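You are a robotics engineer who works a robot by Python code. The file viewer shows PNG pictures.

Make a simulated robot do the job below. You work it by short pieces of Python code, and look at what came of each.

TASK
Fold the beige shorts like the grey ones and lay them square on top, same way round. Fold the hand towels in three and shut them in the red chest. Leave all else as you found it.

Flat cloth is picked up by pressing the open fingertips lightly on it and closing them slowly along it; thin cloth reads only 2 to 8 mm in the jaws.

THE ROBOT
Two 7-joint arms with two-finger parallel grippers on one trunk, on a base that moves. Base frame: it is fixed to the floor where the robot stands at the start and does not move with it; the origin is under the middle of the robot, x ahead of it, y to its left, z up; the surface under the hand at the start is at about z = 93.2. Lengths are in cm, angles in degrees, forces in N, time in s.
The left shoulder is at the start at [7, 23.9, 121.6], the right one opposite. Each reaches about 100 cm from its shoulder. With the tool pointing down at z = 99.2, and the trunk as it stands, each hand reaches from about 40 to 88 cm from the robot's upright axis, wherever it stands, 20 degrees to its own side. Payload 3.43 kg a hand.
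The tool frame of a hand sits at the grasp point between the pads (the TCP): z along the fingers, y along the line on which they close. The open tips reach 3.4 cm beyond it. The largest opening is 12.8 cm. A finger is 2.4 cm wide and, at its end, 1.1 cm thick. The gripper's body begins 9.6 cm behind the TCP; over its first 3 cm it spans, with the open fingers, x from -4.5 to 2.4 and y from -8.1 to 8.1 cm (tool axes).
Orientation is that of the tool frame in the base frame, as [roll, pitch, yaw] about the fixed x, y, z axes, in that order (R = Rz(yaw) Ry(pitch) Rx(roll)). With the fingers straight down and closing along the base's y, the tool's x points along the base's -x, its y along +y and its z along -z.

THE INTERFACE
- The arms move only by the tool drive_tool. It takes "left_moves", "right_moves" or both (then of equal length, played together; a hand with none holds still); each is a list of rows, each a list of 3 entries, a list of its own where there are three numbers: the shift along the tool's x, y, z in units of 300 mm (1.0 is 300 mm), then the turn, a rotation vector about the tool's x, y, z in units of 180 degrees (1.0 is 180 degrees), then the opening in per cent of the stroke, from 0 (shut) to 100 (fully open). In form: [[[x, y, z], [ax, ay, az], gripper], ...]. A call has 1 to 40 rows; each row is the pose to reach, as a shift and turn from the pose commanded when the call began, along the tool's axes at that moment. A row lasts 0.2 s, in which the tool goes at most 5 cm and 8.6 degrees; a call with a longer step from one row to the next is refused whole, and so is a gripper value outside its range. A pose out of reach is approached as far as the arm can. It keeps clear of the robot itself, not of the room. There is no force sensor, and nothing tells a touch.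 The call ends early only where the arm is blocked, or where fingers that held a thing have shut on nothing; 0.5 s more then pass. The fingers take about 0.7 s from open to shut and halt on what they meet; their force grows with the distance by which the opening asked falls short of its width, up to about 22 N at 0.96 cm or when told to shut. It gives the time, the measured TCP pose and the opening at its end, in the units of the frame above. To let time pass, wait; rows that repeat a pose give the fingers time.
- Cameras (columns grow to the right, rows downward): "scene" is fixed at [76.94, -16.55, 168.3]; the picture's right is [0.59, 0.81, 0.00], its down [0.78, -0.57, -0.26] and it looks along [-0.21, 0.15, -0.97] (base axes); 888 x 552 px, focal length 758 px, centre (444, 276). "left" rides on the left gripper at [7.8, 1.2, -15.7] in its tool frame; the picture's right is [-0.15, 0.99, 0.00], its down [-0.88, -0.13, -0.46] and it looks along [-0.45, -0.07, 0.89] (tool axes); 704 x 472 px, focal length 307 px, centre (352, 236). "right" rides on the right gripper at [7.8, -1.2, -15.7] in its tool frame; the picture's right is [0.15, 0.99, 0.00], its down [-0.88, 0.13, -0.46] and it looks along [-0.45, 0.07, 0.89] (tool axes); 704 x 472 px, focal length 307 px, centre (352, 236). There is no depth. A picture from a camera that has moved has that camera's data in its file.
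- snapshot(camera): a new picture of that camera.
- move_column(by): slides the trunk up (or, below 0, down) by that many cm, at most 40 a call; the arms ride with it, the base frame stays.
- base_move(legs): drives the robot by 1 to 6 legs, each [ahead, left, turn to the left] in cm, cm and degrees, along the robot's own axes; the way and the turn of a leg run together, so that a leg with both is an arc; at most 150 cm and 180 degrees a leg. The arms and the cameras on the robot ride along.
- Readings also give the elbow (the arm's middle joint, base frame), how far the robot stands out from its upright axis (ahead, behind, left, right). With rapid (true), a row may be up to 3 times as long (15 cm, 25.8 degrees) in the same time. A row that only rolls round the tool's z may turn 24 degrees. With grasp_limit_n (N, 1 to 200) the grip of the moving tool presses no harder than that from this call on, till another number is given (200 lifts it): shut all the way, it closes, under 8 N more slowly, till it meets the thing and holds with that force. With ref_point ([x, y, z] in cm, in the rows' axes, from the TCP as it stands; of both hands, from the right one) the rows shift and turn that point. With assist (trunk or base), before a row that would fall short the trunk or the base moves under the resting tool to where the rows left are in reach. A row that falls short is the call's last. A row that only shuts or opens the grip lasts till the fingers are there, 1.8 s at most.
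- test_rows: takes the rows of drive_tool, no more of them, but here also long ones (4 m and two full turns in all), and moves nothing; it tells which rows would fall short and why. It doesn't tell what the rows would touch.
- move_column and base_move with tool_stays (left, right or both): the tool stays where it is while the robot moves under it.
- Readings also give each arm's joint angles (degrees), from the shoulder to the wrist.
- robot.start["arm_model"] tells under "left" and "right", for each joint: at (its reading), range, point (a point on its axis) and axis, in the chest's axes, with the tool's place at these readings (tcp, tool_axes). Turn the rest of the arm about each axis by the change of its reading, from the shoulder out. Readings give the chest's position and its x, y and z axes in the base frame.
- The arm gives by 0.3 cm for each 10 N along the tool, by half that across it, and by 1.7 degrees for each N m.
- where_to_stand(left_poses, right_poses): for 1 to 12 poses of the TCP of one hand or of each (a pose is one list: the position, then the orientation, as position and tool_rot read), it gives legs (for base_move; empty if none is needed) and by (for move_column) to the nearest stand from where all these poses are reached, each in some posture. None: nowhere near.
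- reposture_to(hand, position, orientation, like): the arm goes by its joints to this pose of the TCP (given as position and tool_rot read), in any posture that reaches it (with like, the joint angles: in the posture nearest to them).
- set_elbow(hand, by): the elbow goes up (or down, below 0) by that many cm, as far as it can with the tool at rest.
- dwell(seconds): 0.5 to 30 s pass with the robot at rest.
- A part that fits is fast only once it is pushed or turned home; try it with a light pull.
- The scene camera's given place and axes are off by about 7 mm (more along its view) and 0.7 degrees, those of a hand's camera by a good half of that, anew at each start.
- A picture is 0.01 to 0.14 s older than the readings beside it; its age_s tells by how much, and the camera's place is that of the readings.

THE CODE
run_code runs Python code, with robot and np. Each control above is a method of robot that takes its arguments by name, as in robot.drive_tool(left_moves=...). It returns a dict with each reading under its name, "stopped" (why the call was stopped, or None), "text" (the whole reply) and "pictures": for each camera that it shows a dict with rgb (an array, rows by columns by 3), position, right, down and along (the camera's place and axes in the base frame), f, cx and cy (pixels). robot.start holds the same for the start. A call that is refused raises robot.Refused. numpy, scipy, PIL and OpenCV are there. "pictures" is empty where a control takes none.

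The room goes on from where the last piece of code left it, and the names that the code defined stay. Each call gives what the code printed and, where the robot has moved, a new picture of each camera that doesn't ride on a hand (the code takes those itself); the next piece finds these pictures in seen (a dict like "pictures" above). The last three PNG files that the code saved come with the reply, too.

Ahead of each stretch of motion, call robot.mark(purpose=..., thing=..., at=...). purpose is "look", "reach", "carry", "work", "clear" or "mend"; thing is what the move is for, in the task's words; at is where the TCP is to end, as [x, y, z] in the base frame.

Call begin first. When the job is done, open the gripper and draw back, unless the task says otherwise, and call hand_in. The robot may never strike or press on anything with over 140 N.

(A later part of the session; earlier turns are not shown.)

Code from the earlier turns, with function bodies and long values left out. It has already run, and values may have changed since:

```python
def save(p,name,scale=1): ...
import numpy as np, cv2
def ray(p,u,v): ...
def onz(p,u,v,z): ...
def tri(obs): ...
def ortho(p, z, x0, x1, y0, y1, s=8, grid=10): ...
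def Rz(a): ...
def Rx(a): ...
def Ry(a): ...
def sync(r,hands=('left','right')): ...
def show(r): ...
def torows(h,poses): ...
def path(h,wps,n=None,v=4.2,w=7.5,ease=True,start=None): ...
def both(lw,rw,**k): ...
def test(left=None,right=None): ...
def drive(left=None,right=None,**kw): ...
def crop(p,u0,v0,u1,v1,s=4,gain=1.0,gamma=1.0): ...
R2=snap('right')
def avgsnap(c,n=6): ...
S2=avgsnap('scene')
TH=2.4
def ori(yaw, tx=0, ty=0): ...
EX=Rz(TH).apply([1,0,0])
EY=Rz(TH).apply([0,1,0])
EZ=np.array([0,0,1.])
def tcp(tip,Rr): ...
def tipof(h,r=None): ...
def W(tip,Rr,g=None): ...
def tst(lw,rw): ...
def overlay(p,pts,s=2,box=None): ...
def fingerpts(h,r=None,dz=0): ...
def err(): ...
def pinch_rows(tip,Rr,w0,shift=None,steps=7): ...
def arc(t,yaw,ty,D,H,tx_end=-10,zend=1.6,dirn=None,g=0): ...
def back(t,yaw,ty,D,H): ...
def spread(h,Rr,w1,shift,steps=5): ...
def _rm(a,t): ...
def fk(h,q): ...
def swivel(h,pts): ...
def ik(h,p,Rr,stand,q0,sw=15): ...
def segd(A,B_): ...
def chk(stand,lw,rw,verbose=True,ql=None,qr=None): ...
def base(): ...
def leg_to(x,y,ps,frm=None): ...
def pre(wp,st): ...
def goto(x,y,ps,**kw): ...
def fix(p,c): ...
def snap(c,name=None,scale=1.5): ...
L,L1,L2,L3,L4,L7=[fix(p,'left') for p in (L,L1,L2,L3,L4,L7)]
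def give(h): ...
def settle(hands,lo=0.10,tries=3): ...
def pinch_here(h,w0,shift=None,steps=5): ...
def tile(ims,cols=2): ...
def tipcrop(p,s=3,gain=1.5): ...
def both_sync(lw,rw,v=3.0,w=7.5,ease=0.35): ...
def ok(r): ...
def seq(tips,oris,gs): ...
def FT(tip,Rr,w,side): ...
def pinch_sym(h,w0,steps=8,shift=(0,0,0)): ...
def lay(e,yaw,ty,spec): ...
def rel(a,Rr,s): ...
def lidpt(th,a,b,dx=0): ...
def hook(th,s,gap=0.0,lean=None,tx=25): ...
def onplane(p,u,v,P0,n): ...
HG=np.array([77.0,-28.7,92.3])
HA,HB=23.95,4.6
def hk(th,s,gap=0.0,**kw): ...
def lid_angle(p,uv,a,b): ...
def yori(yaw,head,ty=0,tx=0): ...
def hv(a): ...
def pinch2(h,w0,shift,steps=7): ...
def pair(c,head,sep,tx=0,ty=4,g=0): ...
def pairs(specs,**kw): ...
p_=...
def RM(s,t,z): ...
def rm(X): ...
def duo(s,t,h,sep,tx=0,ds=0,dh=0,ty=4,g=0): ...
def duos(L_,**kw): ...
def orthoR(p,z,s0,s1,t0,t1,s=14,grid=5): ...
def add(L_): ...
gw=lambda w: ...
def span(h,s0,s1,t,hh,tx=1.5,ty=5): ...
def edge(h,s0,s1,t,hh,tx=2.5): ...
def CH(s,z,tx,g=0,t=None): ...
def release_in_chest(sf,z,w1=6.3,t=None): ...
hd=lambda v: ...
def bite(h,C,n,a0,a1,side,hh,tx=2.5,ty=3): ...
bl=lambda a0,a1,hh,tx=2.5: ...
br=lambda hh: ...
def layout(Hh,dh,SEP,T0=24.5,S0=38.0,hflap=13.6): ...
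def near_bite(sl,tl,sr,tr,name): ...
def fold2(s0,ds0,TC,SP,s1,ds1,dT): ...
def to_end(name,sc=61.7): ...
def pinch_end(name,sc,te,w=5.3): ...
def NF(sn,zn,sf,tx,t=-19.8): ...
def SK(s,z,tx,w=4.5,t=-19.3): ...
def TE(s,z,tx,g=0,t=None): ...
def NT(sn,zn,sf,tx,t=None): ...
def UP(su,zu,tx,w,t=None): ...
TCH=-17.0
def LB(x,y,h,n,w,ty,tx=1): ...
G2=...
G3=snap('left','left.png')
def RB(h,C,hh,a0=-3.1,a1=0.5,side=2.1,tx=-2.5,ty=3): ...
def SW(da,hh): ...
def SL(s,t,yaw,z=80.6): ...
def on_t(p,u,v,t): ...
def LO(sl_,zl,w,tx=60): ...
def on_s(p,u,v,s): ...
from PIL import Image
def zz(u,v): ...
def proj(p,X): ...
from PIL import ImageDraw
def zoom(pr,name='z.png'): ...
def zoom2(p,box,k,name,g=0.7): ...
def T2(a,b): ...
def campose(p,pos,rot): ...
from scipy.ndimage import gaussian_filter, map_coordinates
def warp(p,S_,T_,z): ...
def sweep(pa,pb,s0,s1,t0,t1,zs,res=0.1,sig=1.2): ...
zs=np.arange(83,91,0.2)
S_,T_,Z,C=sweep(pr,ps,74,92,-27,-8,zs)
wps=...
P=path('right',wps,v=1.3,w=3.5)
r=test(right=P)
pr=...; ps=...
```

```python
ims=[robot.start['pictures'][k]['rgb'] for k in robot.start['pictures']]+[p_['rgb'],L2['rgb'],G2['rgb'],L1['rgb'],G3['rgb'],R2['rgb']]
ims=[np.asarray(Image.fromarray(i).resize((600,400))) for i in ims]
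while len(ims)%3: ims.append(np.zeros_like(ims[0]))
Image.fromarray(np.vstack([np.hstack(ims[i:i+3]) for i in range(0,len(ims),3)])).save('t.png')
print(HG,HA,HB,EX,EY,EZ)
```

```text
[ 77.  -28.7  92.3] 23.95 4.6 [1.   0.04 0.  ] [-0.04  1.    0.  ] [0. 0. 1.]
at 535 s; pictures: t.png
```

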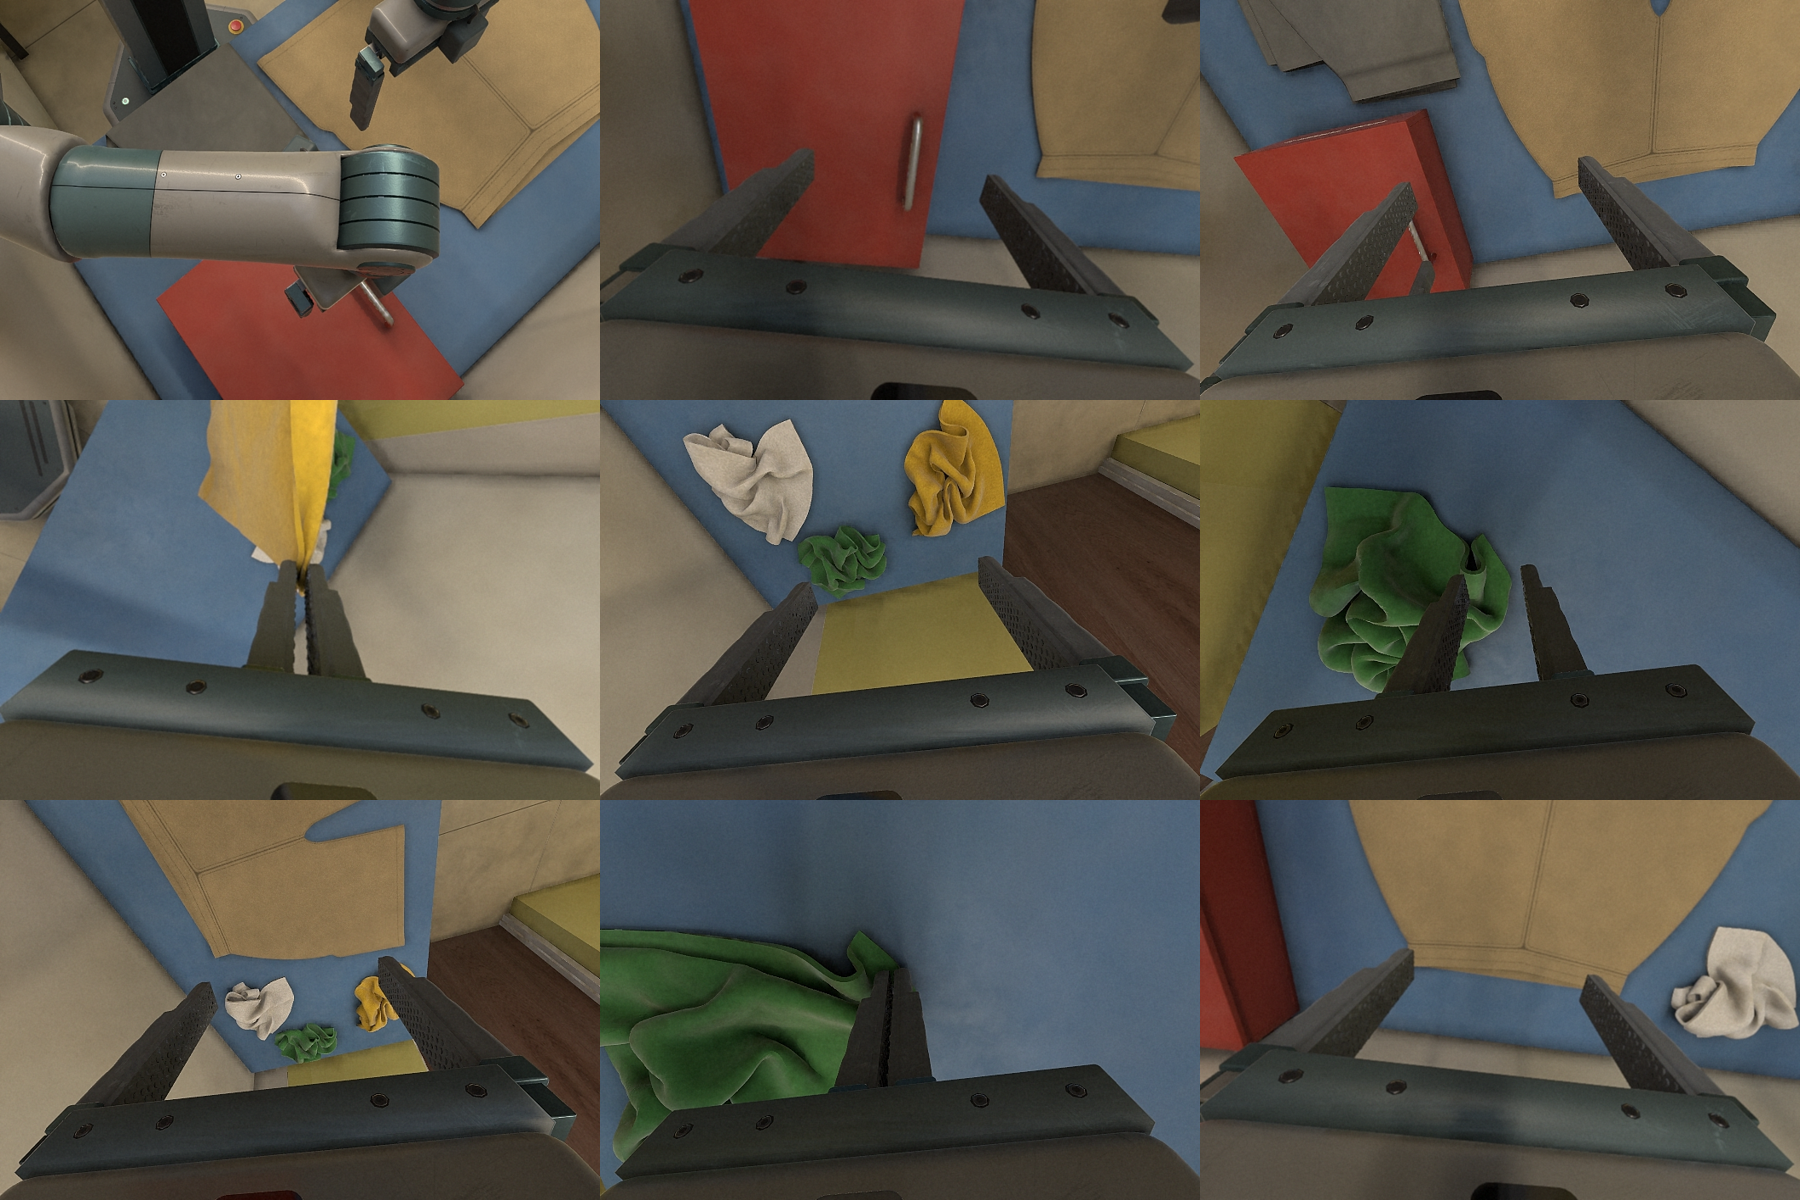

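```python
def fingers(w):
    p,R,g=w; o=(12.8 if g is None else g*0.128)/2
    return [np.round(rm(p+R.apply([0,sg*(o+0.55),3.4])),1).tolist() for sg in (1,-1)]
for th,s,gp in [(93,1.6,0.5),(93,2.4,0.4),(60,2.3,0.4),(30,2.3,0.4),(0,2.0,0.4),(0,-2.5,0.5),(0,-6,0.3)]:
    w=hk(th,s,gp); print(th,s,np.round(w[0],1),np.round(w[1].as_euler('xyz',degrees=True)),w[2],fingers(w),'bar',np.round(rm(lidpt(th,HA,HB)),1))
ps=snap('scene'); zoom2(ps,(60,360,300,552),5,'z2.png')
for th in (90,92,94,96,98):
    print(th,[np.round(proj(ps,lidpt(th,a,b,-17.9)),1).tolist() for a,b in ((27.2,0),(27.2,1.0))])
```

```text
93 1.6 [ 75.6 -26.  116.7] [174. -25.   5.] 100.0 [[75.9, -36.3, 114.2], [75.9, -22.4, 113.0]] bar [ 75.7 -37.7 116. ]
93 2.4 [ 76.  -26.1 115.9] [174. -25.   5.] 100.0 [[76.2, -36.5, 113.5], [76.2, -22.6, 112.2]] bar [ 75.7 -37.7 116. ]
60 2.3 [ 75.4 -12.6 112.9] [156. -23.  12.] 100.0 [[76.2, -23.4, 112.6], [76.2, -10.4, 107.5]] bar [ 75.7 -23.9 115.3]
30 2.3 [ 75.   -3.1 103.8] [140. -20.  18.] 100.0 [[76.2, -13.6, 105.5], [76.2, -2.5, 97.2]] bar [ 75.7 -13.5 108.3]
0 2.0 [74.6  1.2 90.9] [125. -15.  23.] 100.0 [[76.1, -8.6, 94.5], [76.1, -0.0, 83.5]] bar [75.7 -7.9 96.9]
0 -2.5 [72.4  4.7 93.6] [125. -15.  23.] 100.0 [[74.0, -5.0, 97.2], [74.0, 3.6, 86.2]] bar [75.7 -7.9 96.9]
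0 -6 [70.7  7.3 95.9] [125. -15.  23.] 100.0 [[72.3, -2.4, 99.5], [72.3, 6.2, 88.5]] bar [75.7 -7.9 96.9]
90 [[119.4, 371.5], [106.1, 381.2]]
92 [[106.9, 380.7], [93.8, 390.5]]
94 [[94.6, 390.1], [81.7, 399.9]]
96 [[82.5, 399.5], [69.9, 409.4]]
98 [[70.7, 408.9], [58.4, 418.8]]
at 535 s; pictures: z2.png
```

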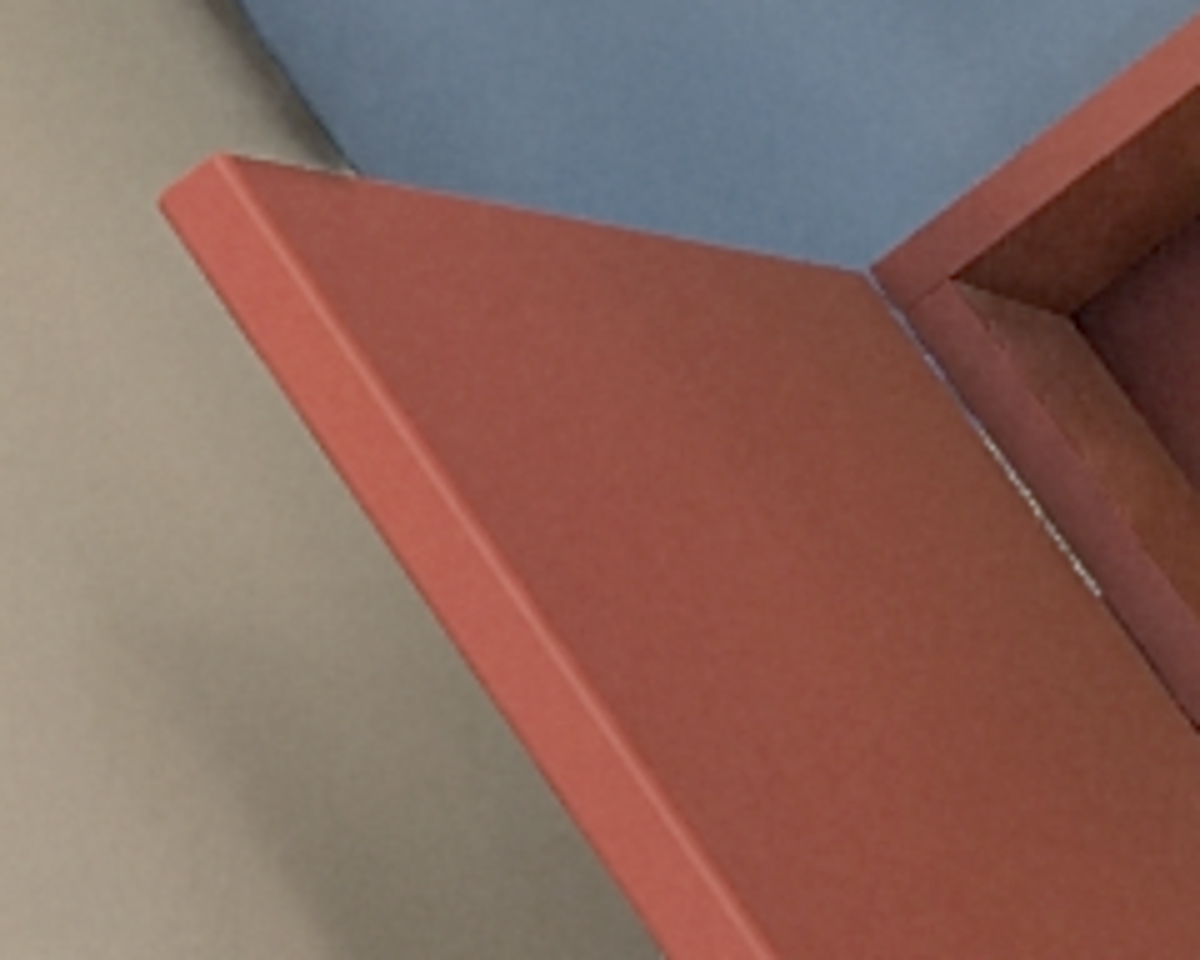

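```python
h0=hk(93.6,1.6,0.5)
reach=[((69,-9.5,116),ori(-130,13,-1),75),((70.5,-16.5,124),ori(-165,21,-3),100),(h0[0]+np.array([-2.2,0.3,8.0]),h0[1],100)]
ins=[hk(93.6,-1.5,0.55),hk(93.6,2.3,0.45)]
arc=[hk(th,2.3 if th>10 else 2.1,0.4) for th in (88,82,76,70,64,58,52,46,40,34,28,22,16,10,5,2,0)]
out=[hk(0,0.3,0.45),hk(0,-2.5,0.5)]
Pr=path('right',reach,v=3.5,w=7); print(len(Pr))
r=test(right=Pr)
r=test(right=reach+ins+arc+out)
```

```text
16
every row is in reach
every row is in reach
at 535 s; pictures: scene
```

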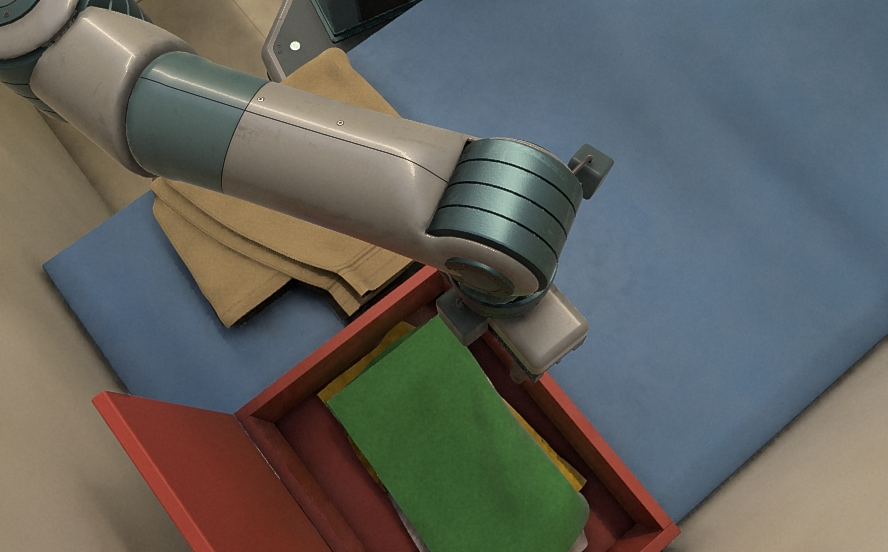

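```python
robot.mark(purpose='reach',thing='lid of the red chest',at=[round(float(v),1) for v in ins[-1][0]])
drive(right=Pr)
pr=snap('right','r.png',1.5)
I=Image.open('r.png').convert('RGB'); D=ImageDraw.Draw(I)
for th,col in ((93.6,(255,255,0)),):
    for a,b in ((27.2,0),(27.2,1.0),(HA,HB)):
        q=[proj(pr,lidpt(th,a,b,dx)) for dx in ((-17.9,17) if b<2 else (-6,6))]
        D.line([(u*1.5,v*1.5) for u,v in q],fill=col,width=1)
I.save('r2.png')
```

```text
t 538.4 stopped None base [-1.87, 28.23, -9.5] chest [-1.17, 28.06, 121.53] out [87.0, 30.0, 57.0, 54.0]
  left [58.7, 38.6, 111.35] [179.9, -0.1, -89.4] w 6.24 elb [45.2, 70.1, 134.5] q [112.8, 40.1, -100.8, 105.1, -72.4, 89.3, -16.5]
  right [73.21, -25.86, 124.75] [174.8, -24.8, 4.6] w 12.79 elb [32.2, -24.6, 131.6] q [104.4, 35.8, -73.3, 51.8, -102.6, 92.0, 1.6]
at 538 s; pictures: scene, r.png, r2.png
```

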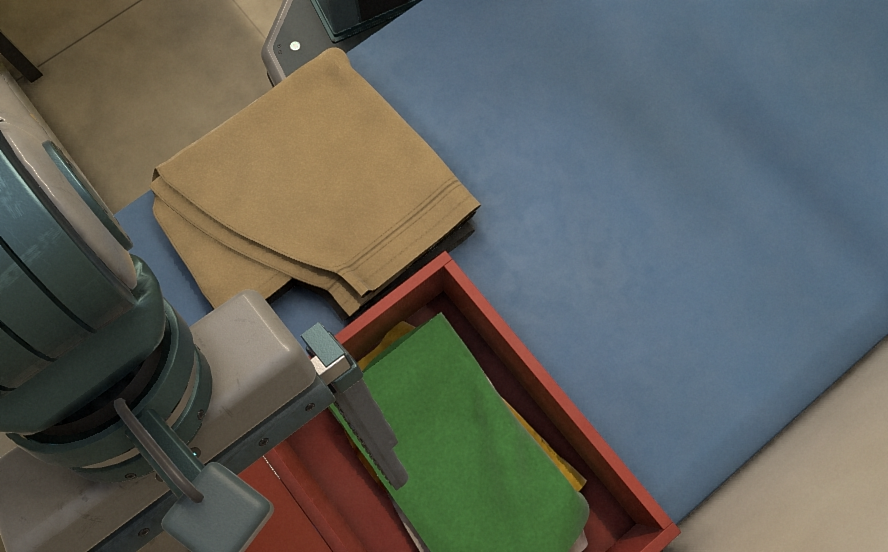

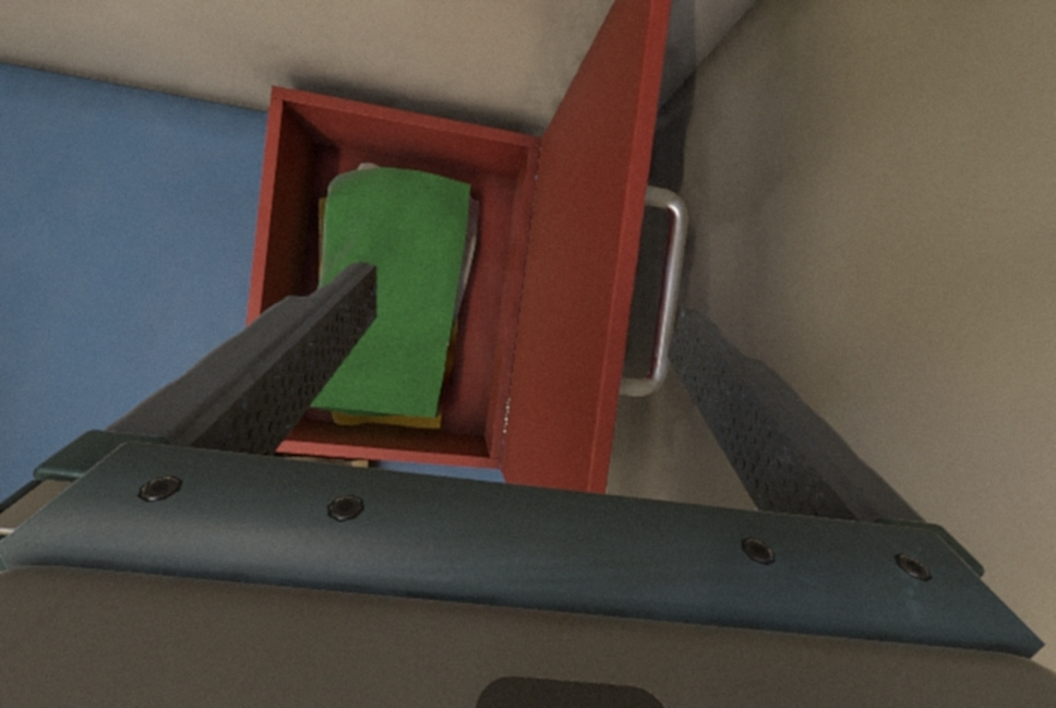

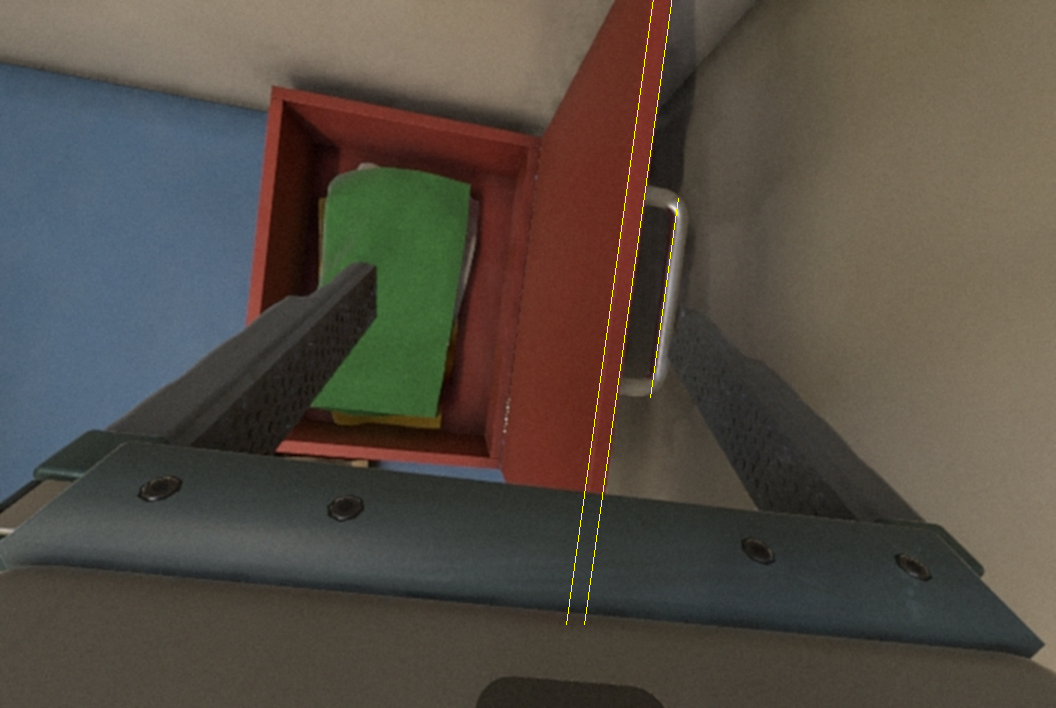

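```python
P=path('right',ins,v=2.0)
print(len(P)); r=test(right=P)
if ok(r):
    drive(right=P)
    pr=snap('right','r.png',1.5)
```

```text
6
every row is in reach
t 540.3 stopped None base [-1.87, 28.23, -9.5] chest [-1.18, 28.06, 121.53] out [89.0, 30.0, 57.0, 54.0]
  left [58.68, 38.6, 111.37] [179.9, -0.2, -89.4] w 6.24 elb [45.2, 70.1, 134.5] q [112.8, 40.1, -100.8, 105.1, -72.3, 89.3, -16.5]
  right [75.77, -26.29, 116.08] [174.7, -24.9, 4.6] w 12.79 elb [33.1, -24.9, 127.0] q [97.2, 36.0, -74.0, 52.1, -104.0, 84.5, 1.8]
at 540 s; pictures: scene, r.png
```

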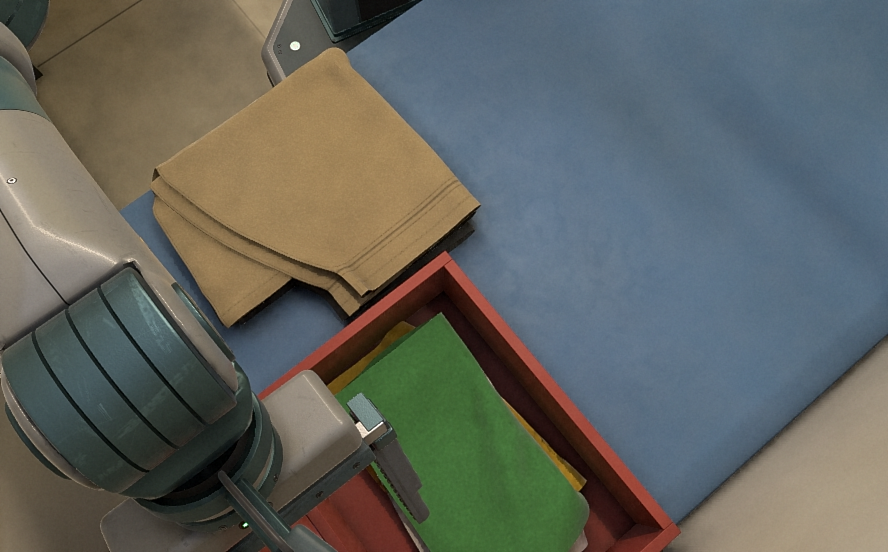

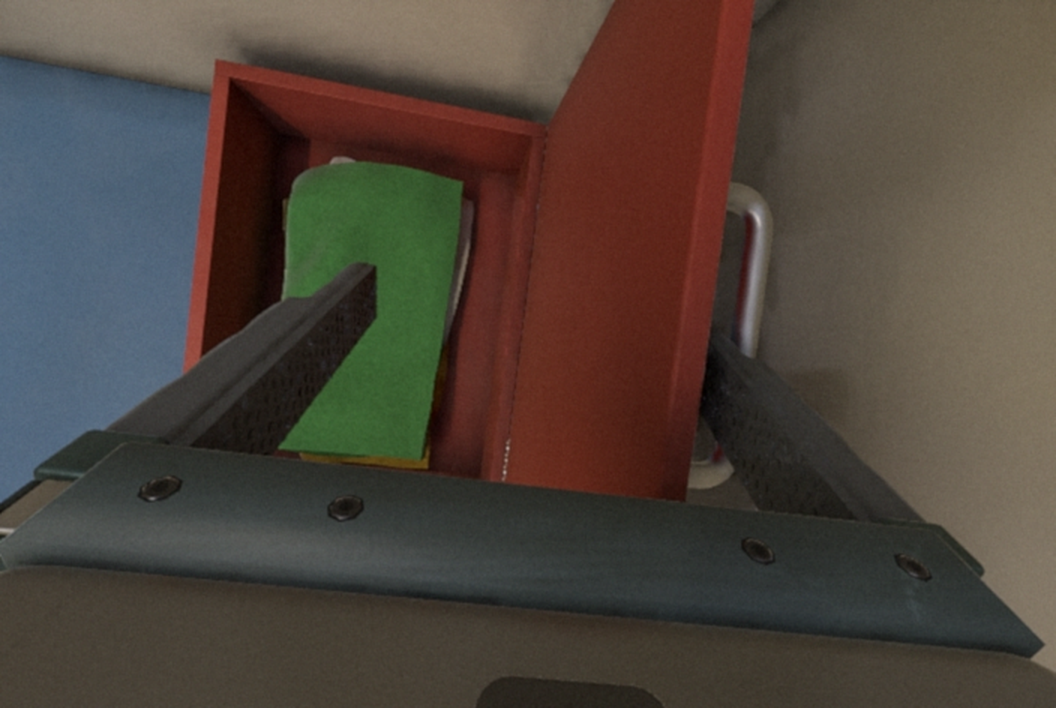

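```python
ths=[92.5,90.5,88,85,81.5,77.5,73,68,63,58,53,48,43,38,33,28,23.5,19,15,11.5,8.5,6,4,2.5,1.2,0.3,0]
P=[hk(th,2.4 if th>12 else 2.0+0.4*th/12,0.4) for th in ths]
r=test(right=P)
if ok(r):
    robot.mark(purpose='work',thing='lid of the red chest',at=[round(float(v),1) for v in P[-1][0]])
    drive(right=P)
    pr=snap('right','r.png',1.5); pl=snap('left','l.png',1.2)
```

```text
every row is in reach
t 546.7 stopped None base [-1.87, 28.23, -9.5] chest [-1.14, 28.21, 121.56] out [83.0, 30.0, 57.0, 35.0]
  left [58.72, 38.74, 111.33] [179.9, -0.2, -89.4] w 6.24 elb [45.2, 70.1, 134.5] q [112.8, 40.1, -100.8, 105.1, -72.4, 89.3, -16.5]
  right [74.55, 1.35, 90.95] [125.3, -15.1, 22.6] w 12.79 elb [42.7, -6.4, 116.1] q [84.0, 7.9, -108.5, 71.7, -140.5, 95.8, 47.7]
at 547 s; pictures: scene, r.png, l.png
```

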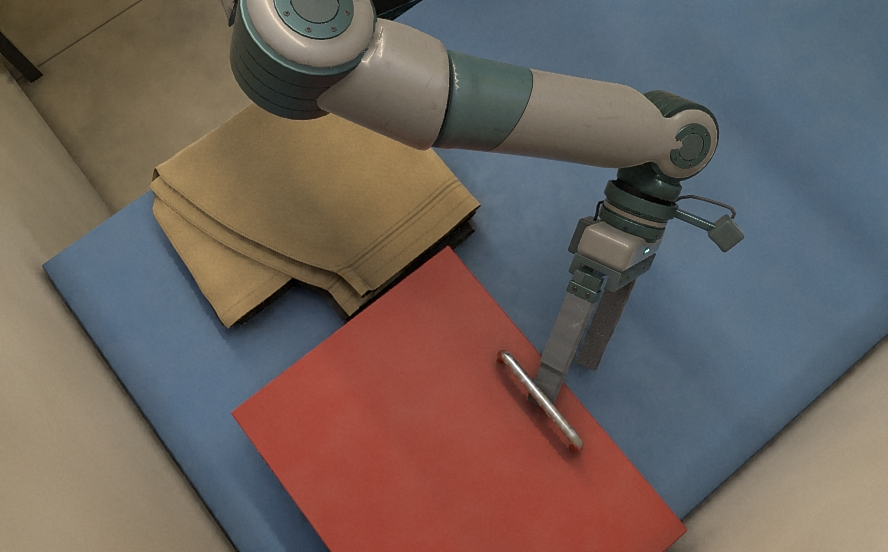

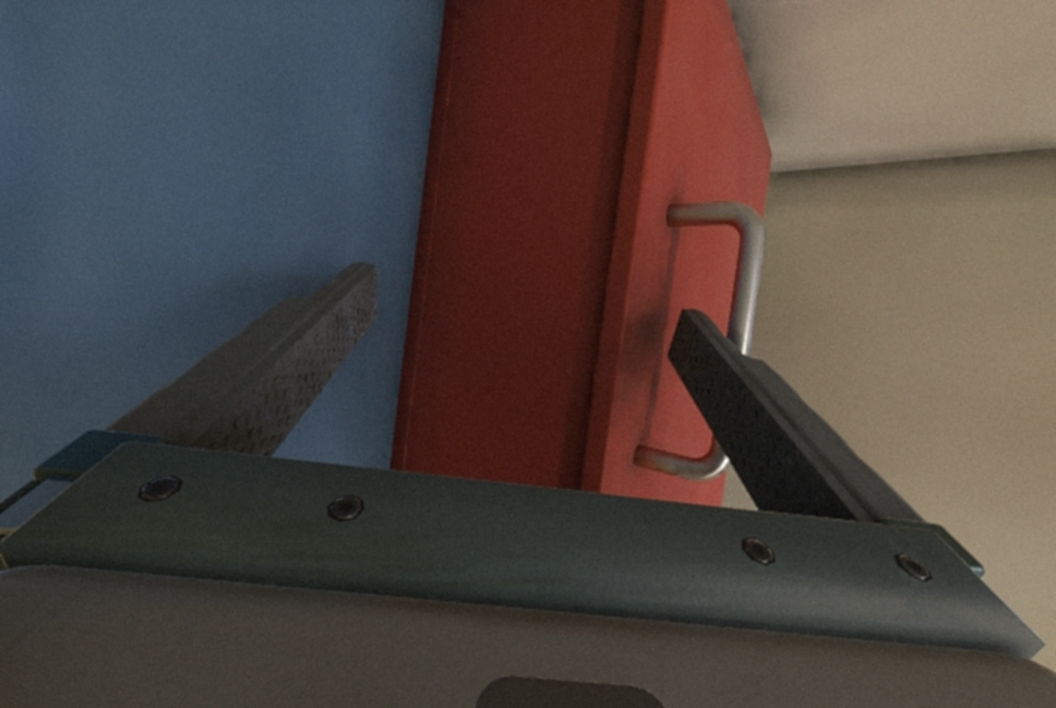

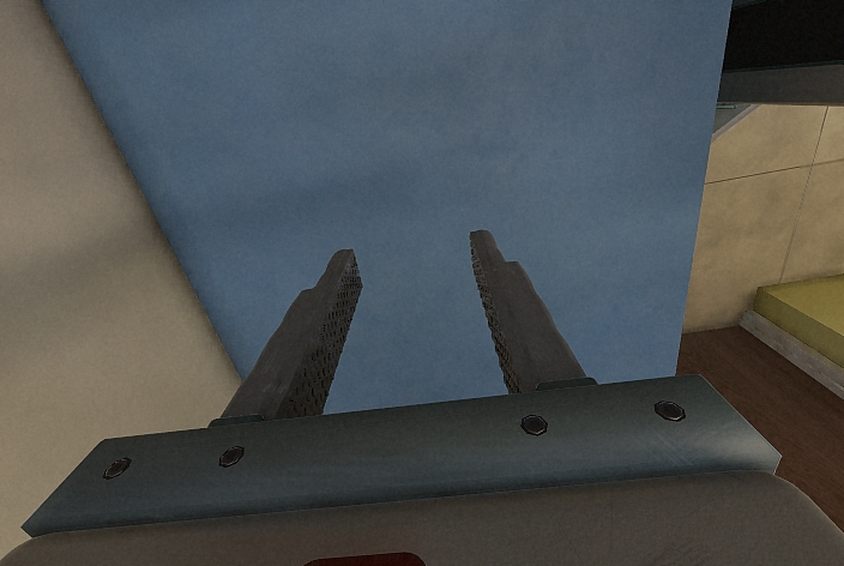

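```python
ps=snap('scene'); p0=robot.start['pictures']['scene']
def pair(box,k=8):
    x0,y0,x1,y1=box
    return [Image.fromarray(p['rgb'][y0:y1,x0:x1]).resize(((x1-x0)*k,(y1-y0)*k),Image.BICUBIC) for p in (p0,ps)]
tile(pair((640,492,720,552))+pair((540,405,620,465)),2).save('t.png')
for q in [(451,247),(232,413),(687,530)]: print(np.round(onz(ps,*q,93.2),1))
zoom2(pr,(340,0,520,330),3,'z.png',0.7)
```

```text
[58.5 -2.2 93.2]
[ 59.6 -29.5  93.2]
[94.  -0.7 93.2]
at 547 s; pictures: t.png, z.png
```

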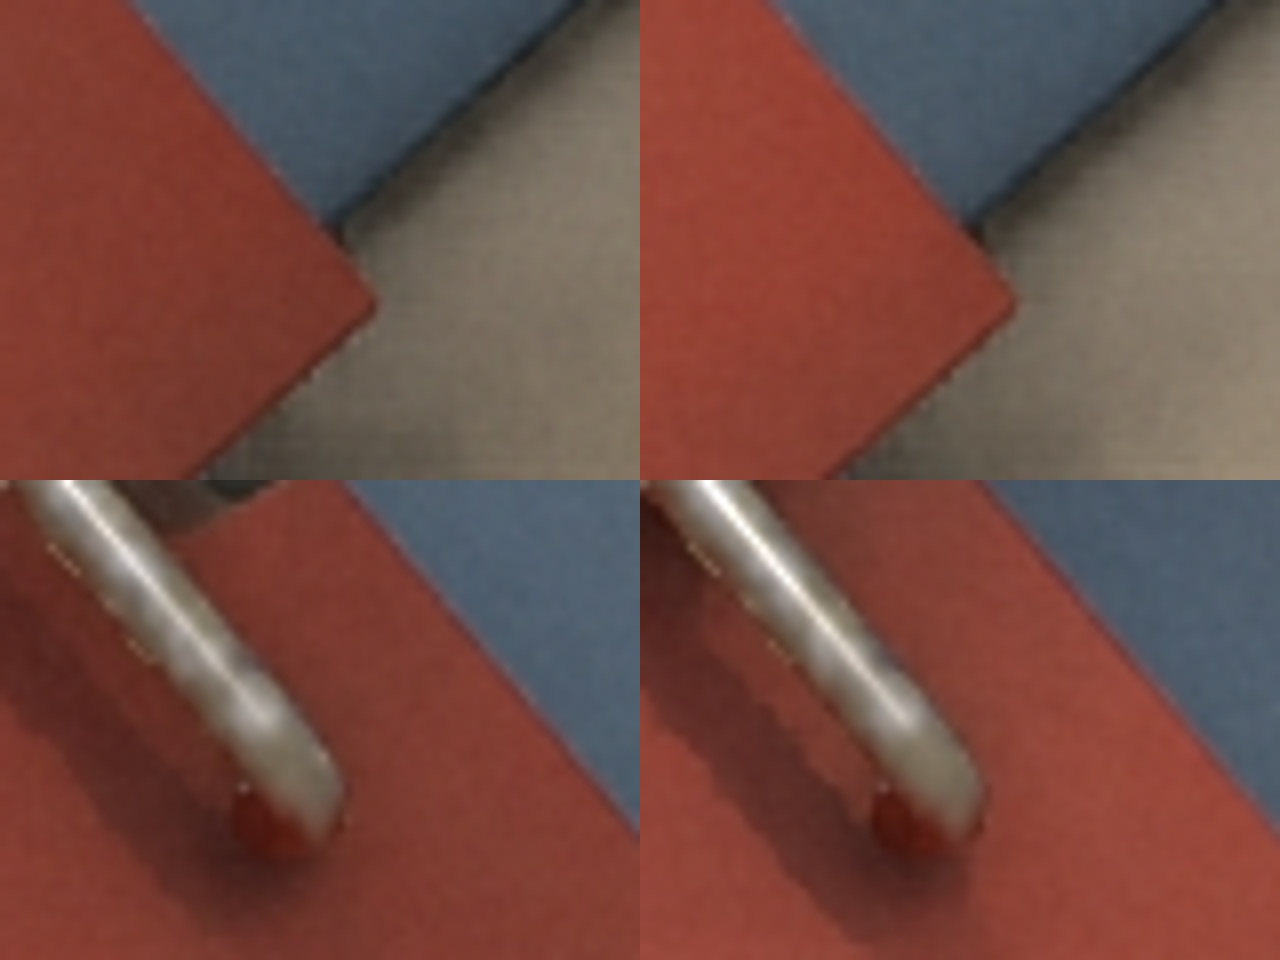

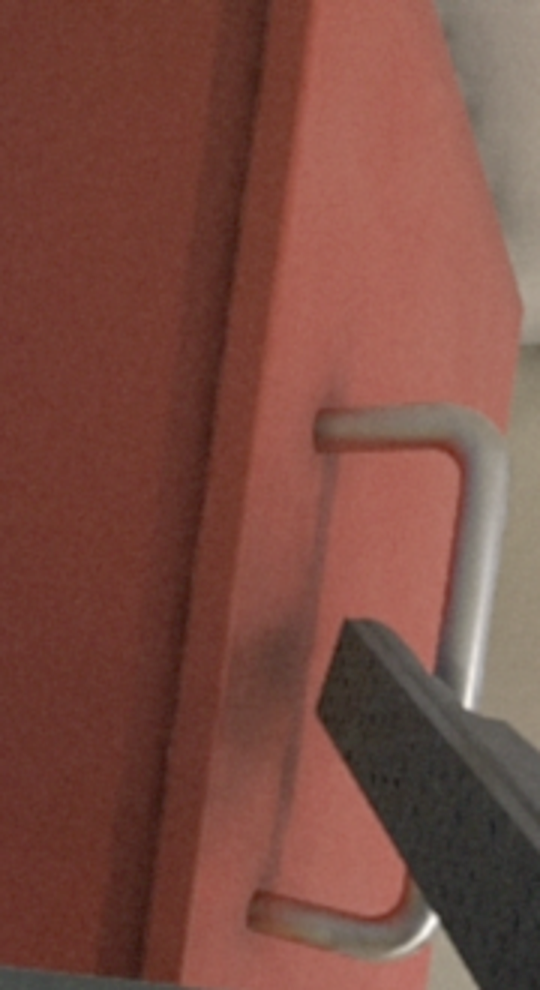

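```python
wps=[hk(0,-0.5,0.45),hk(0,-3.5,0.45),((69.5,7.0,100.5),ori(180,22,-42),100),((65,6,110),ori(180,14,-22),100)]
P=path('right',wps,v=2.6,w=6)
print(len(P)); r=test(right=P)
if ok(r):
    robot.mark(purpose='clear',thing='lid of the red chest',at=[65,6,110])
    drive(right=P)
    pr=snap('right','r.png',1.5); ps=snap('scene','s.png',1.5)
```

```text
10
every row is in reach
t 549.1 stopped None base [-1.87, 28.23, -9.5] chest [-1.2, 28.16, 121.52] out [73.0, 30.0, 57.0, 41.0]
  left [58.69, 38.69, 111.36] [179.9, -0.2, -89.3] w 6.24 elb [45.2, 70.1, 134.5] q [112.8, 40.1, -100.8, 105.1, -72.3, 89.3, -16.5]
  right [64.85, 6.08, 110.04] [157.3, -13.0, 8.1] w 12.79 elb [39.5, -13.8, 130.8] q [103.1, 18.6, -94.0, 90.5, -101.6, 100.9, 54.2]
at 549 s; pictures: scene, r.png, s.png
```

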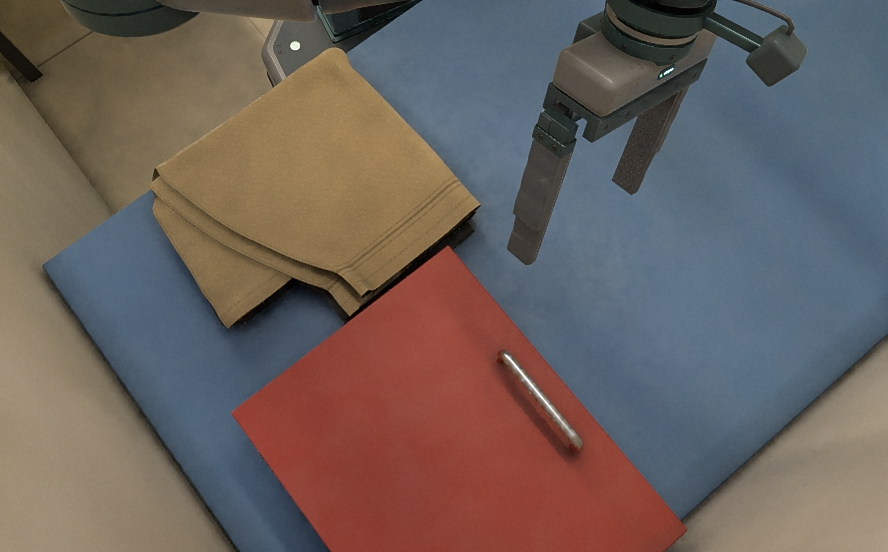

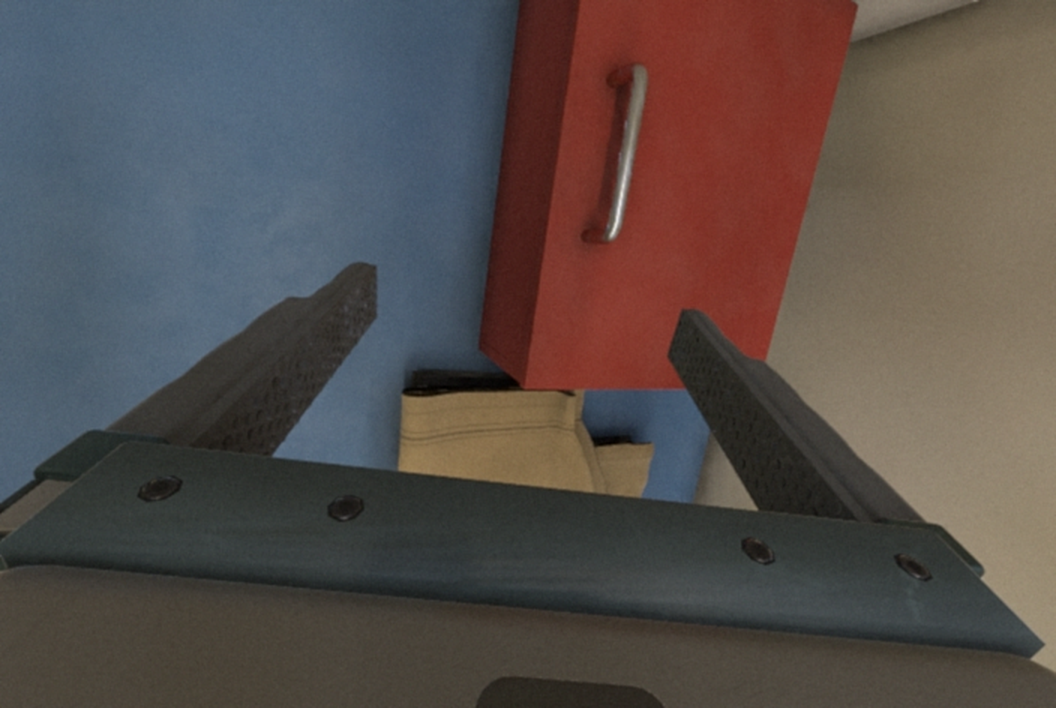

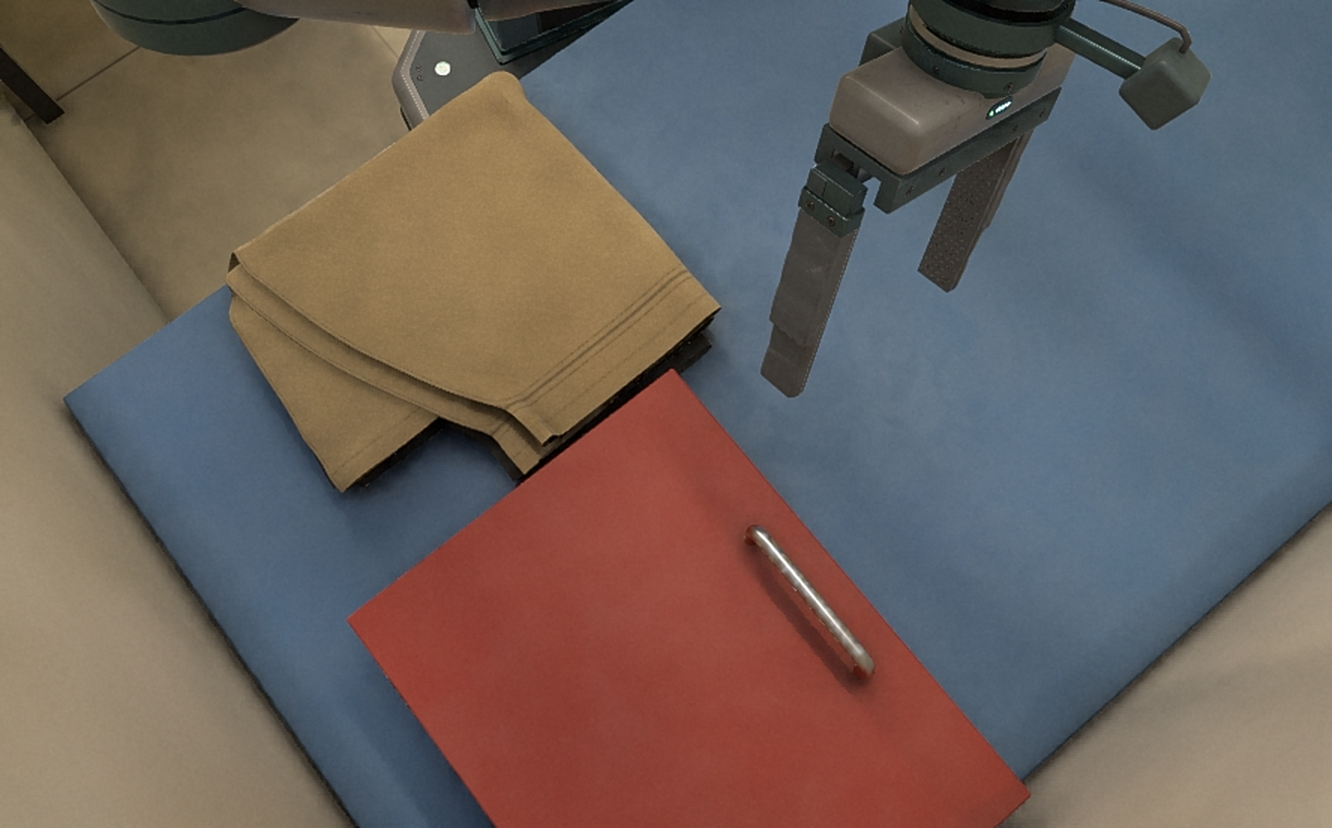

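```python
def cr(p): return Image.fromarray(p['rgb'][20:350,120:520]).resize((800,660),Image.BICUBIC)
tile([cr(S2),cr(ps)],2).save('t.png')
```

```text
at 549 s; pictures: t.png
```

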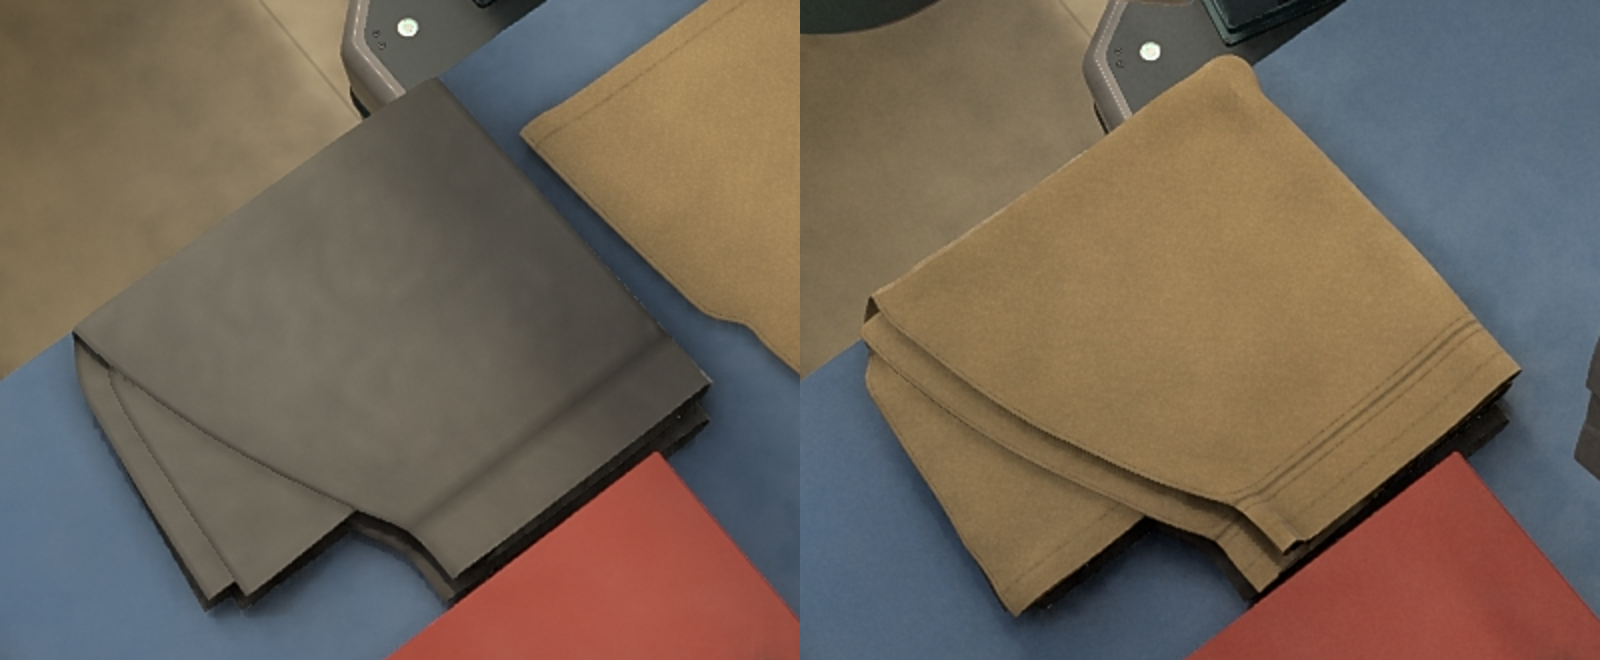

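Request:
hand_in()

```text
Handed in.
```

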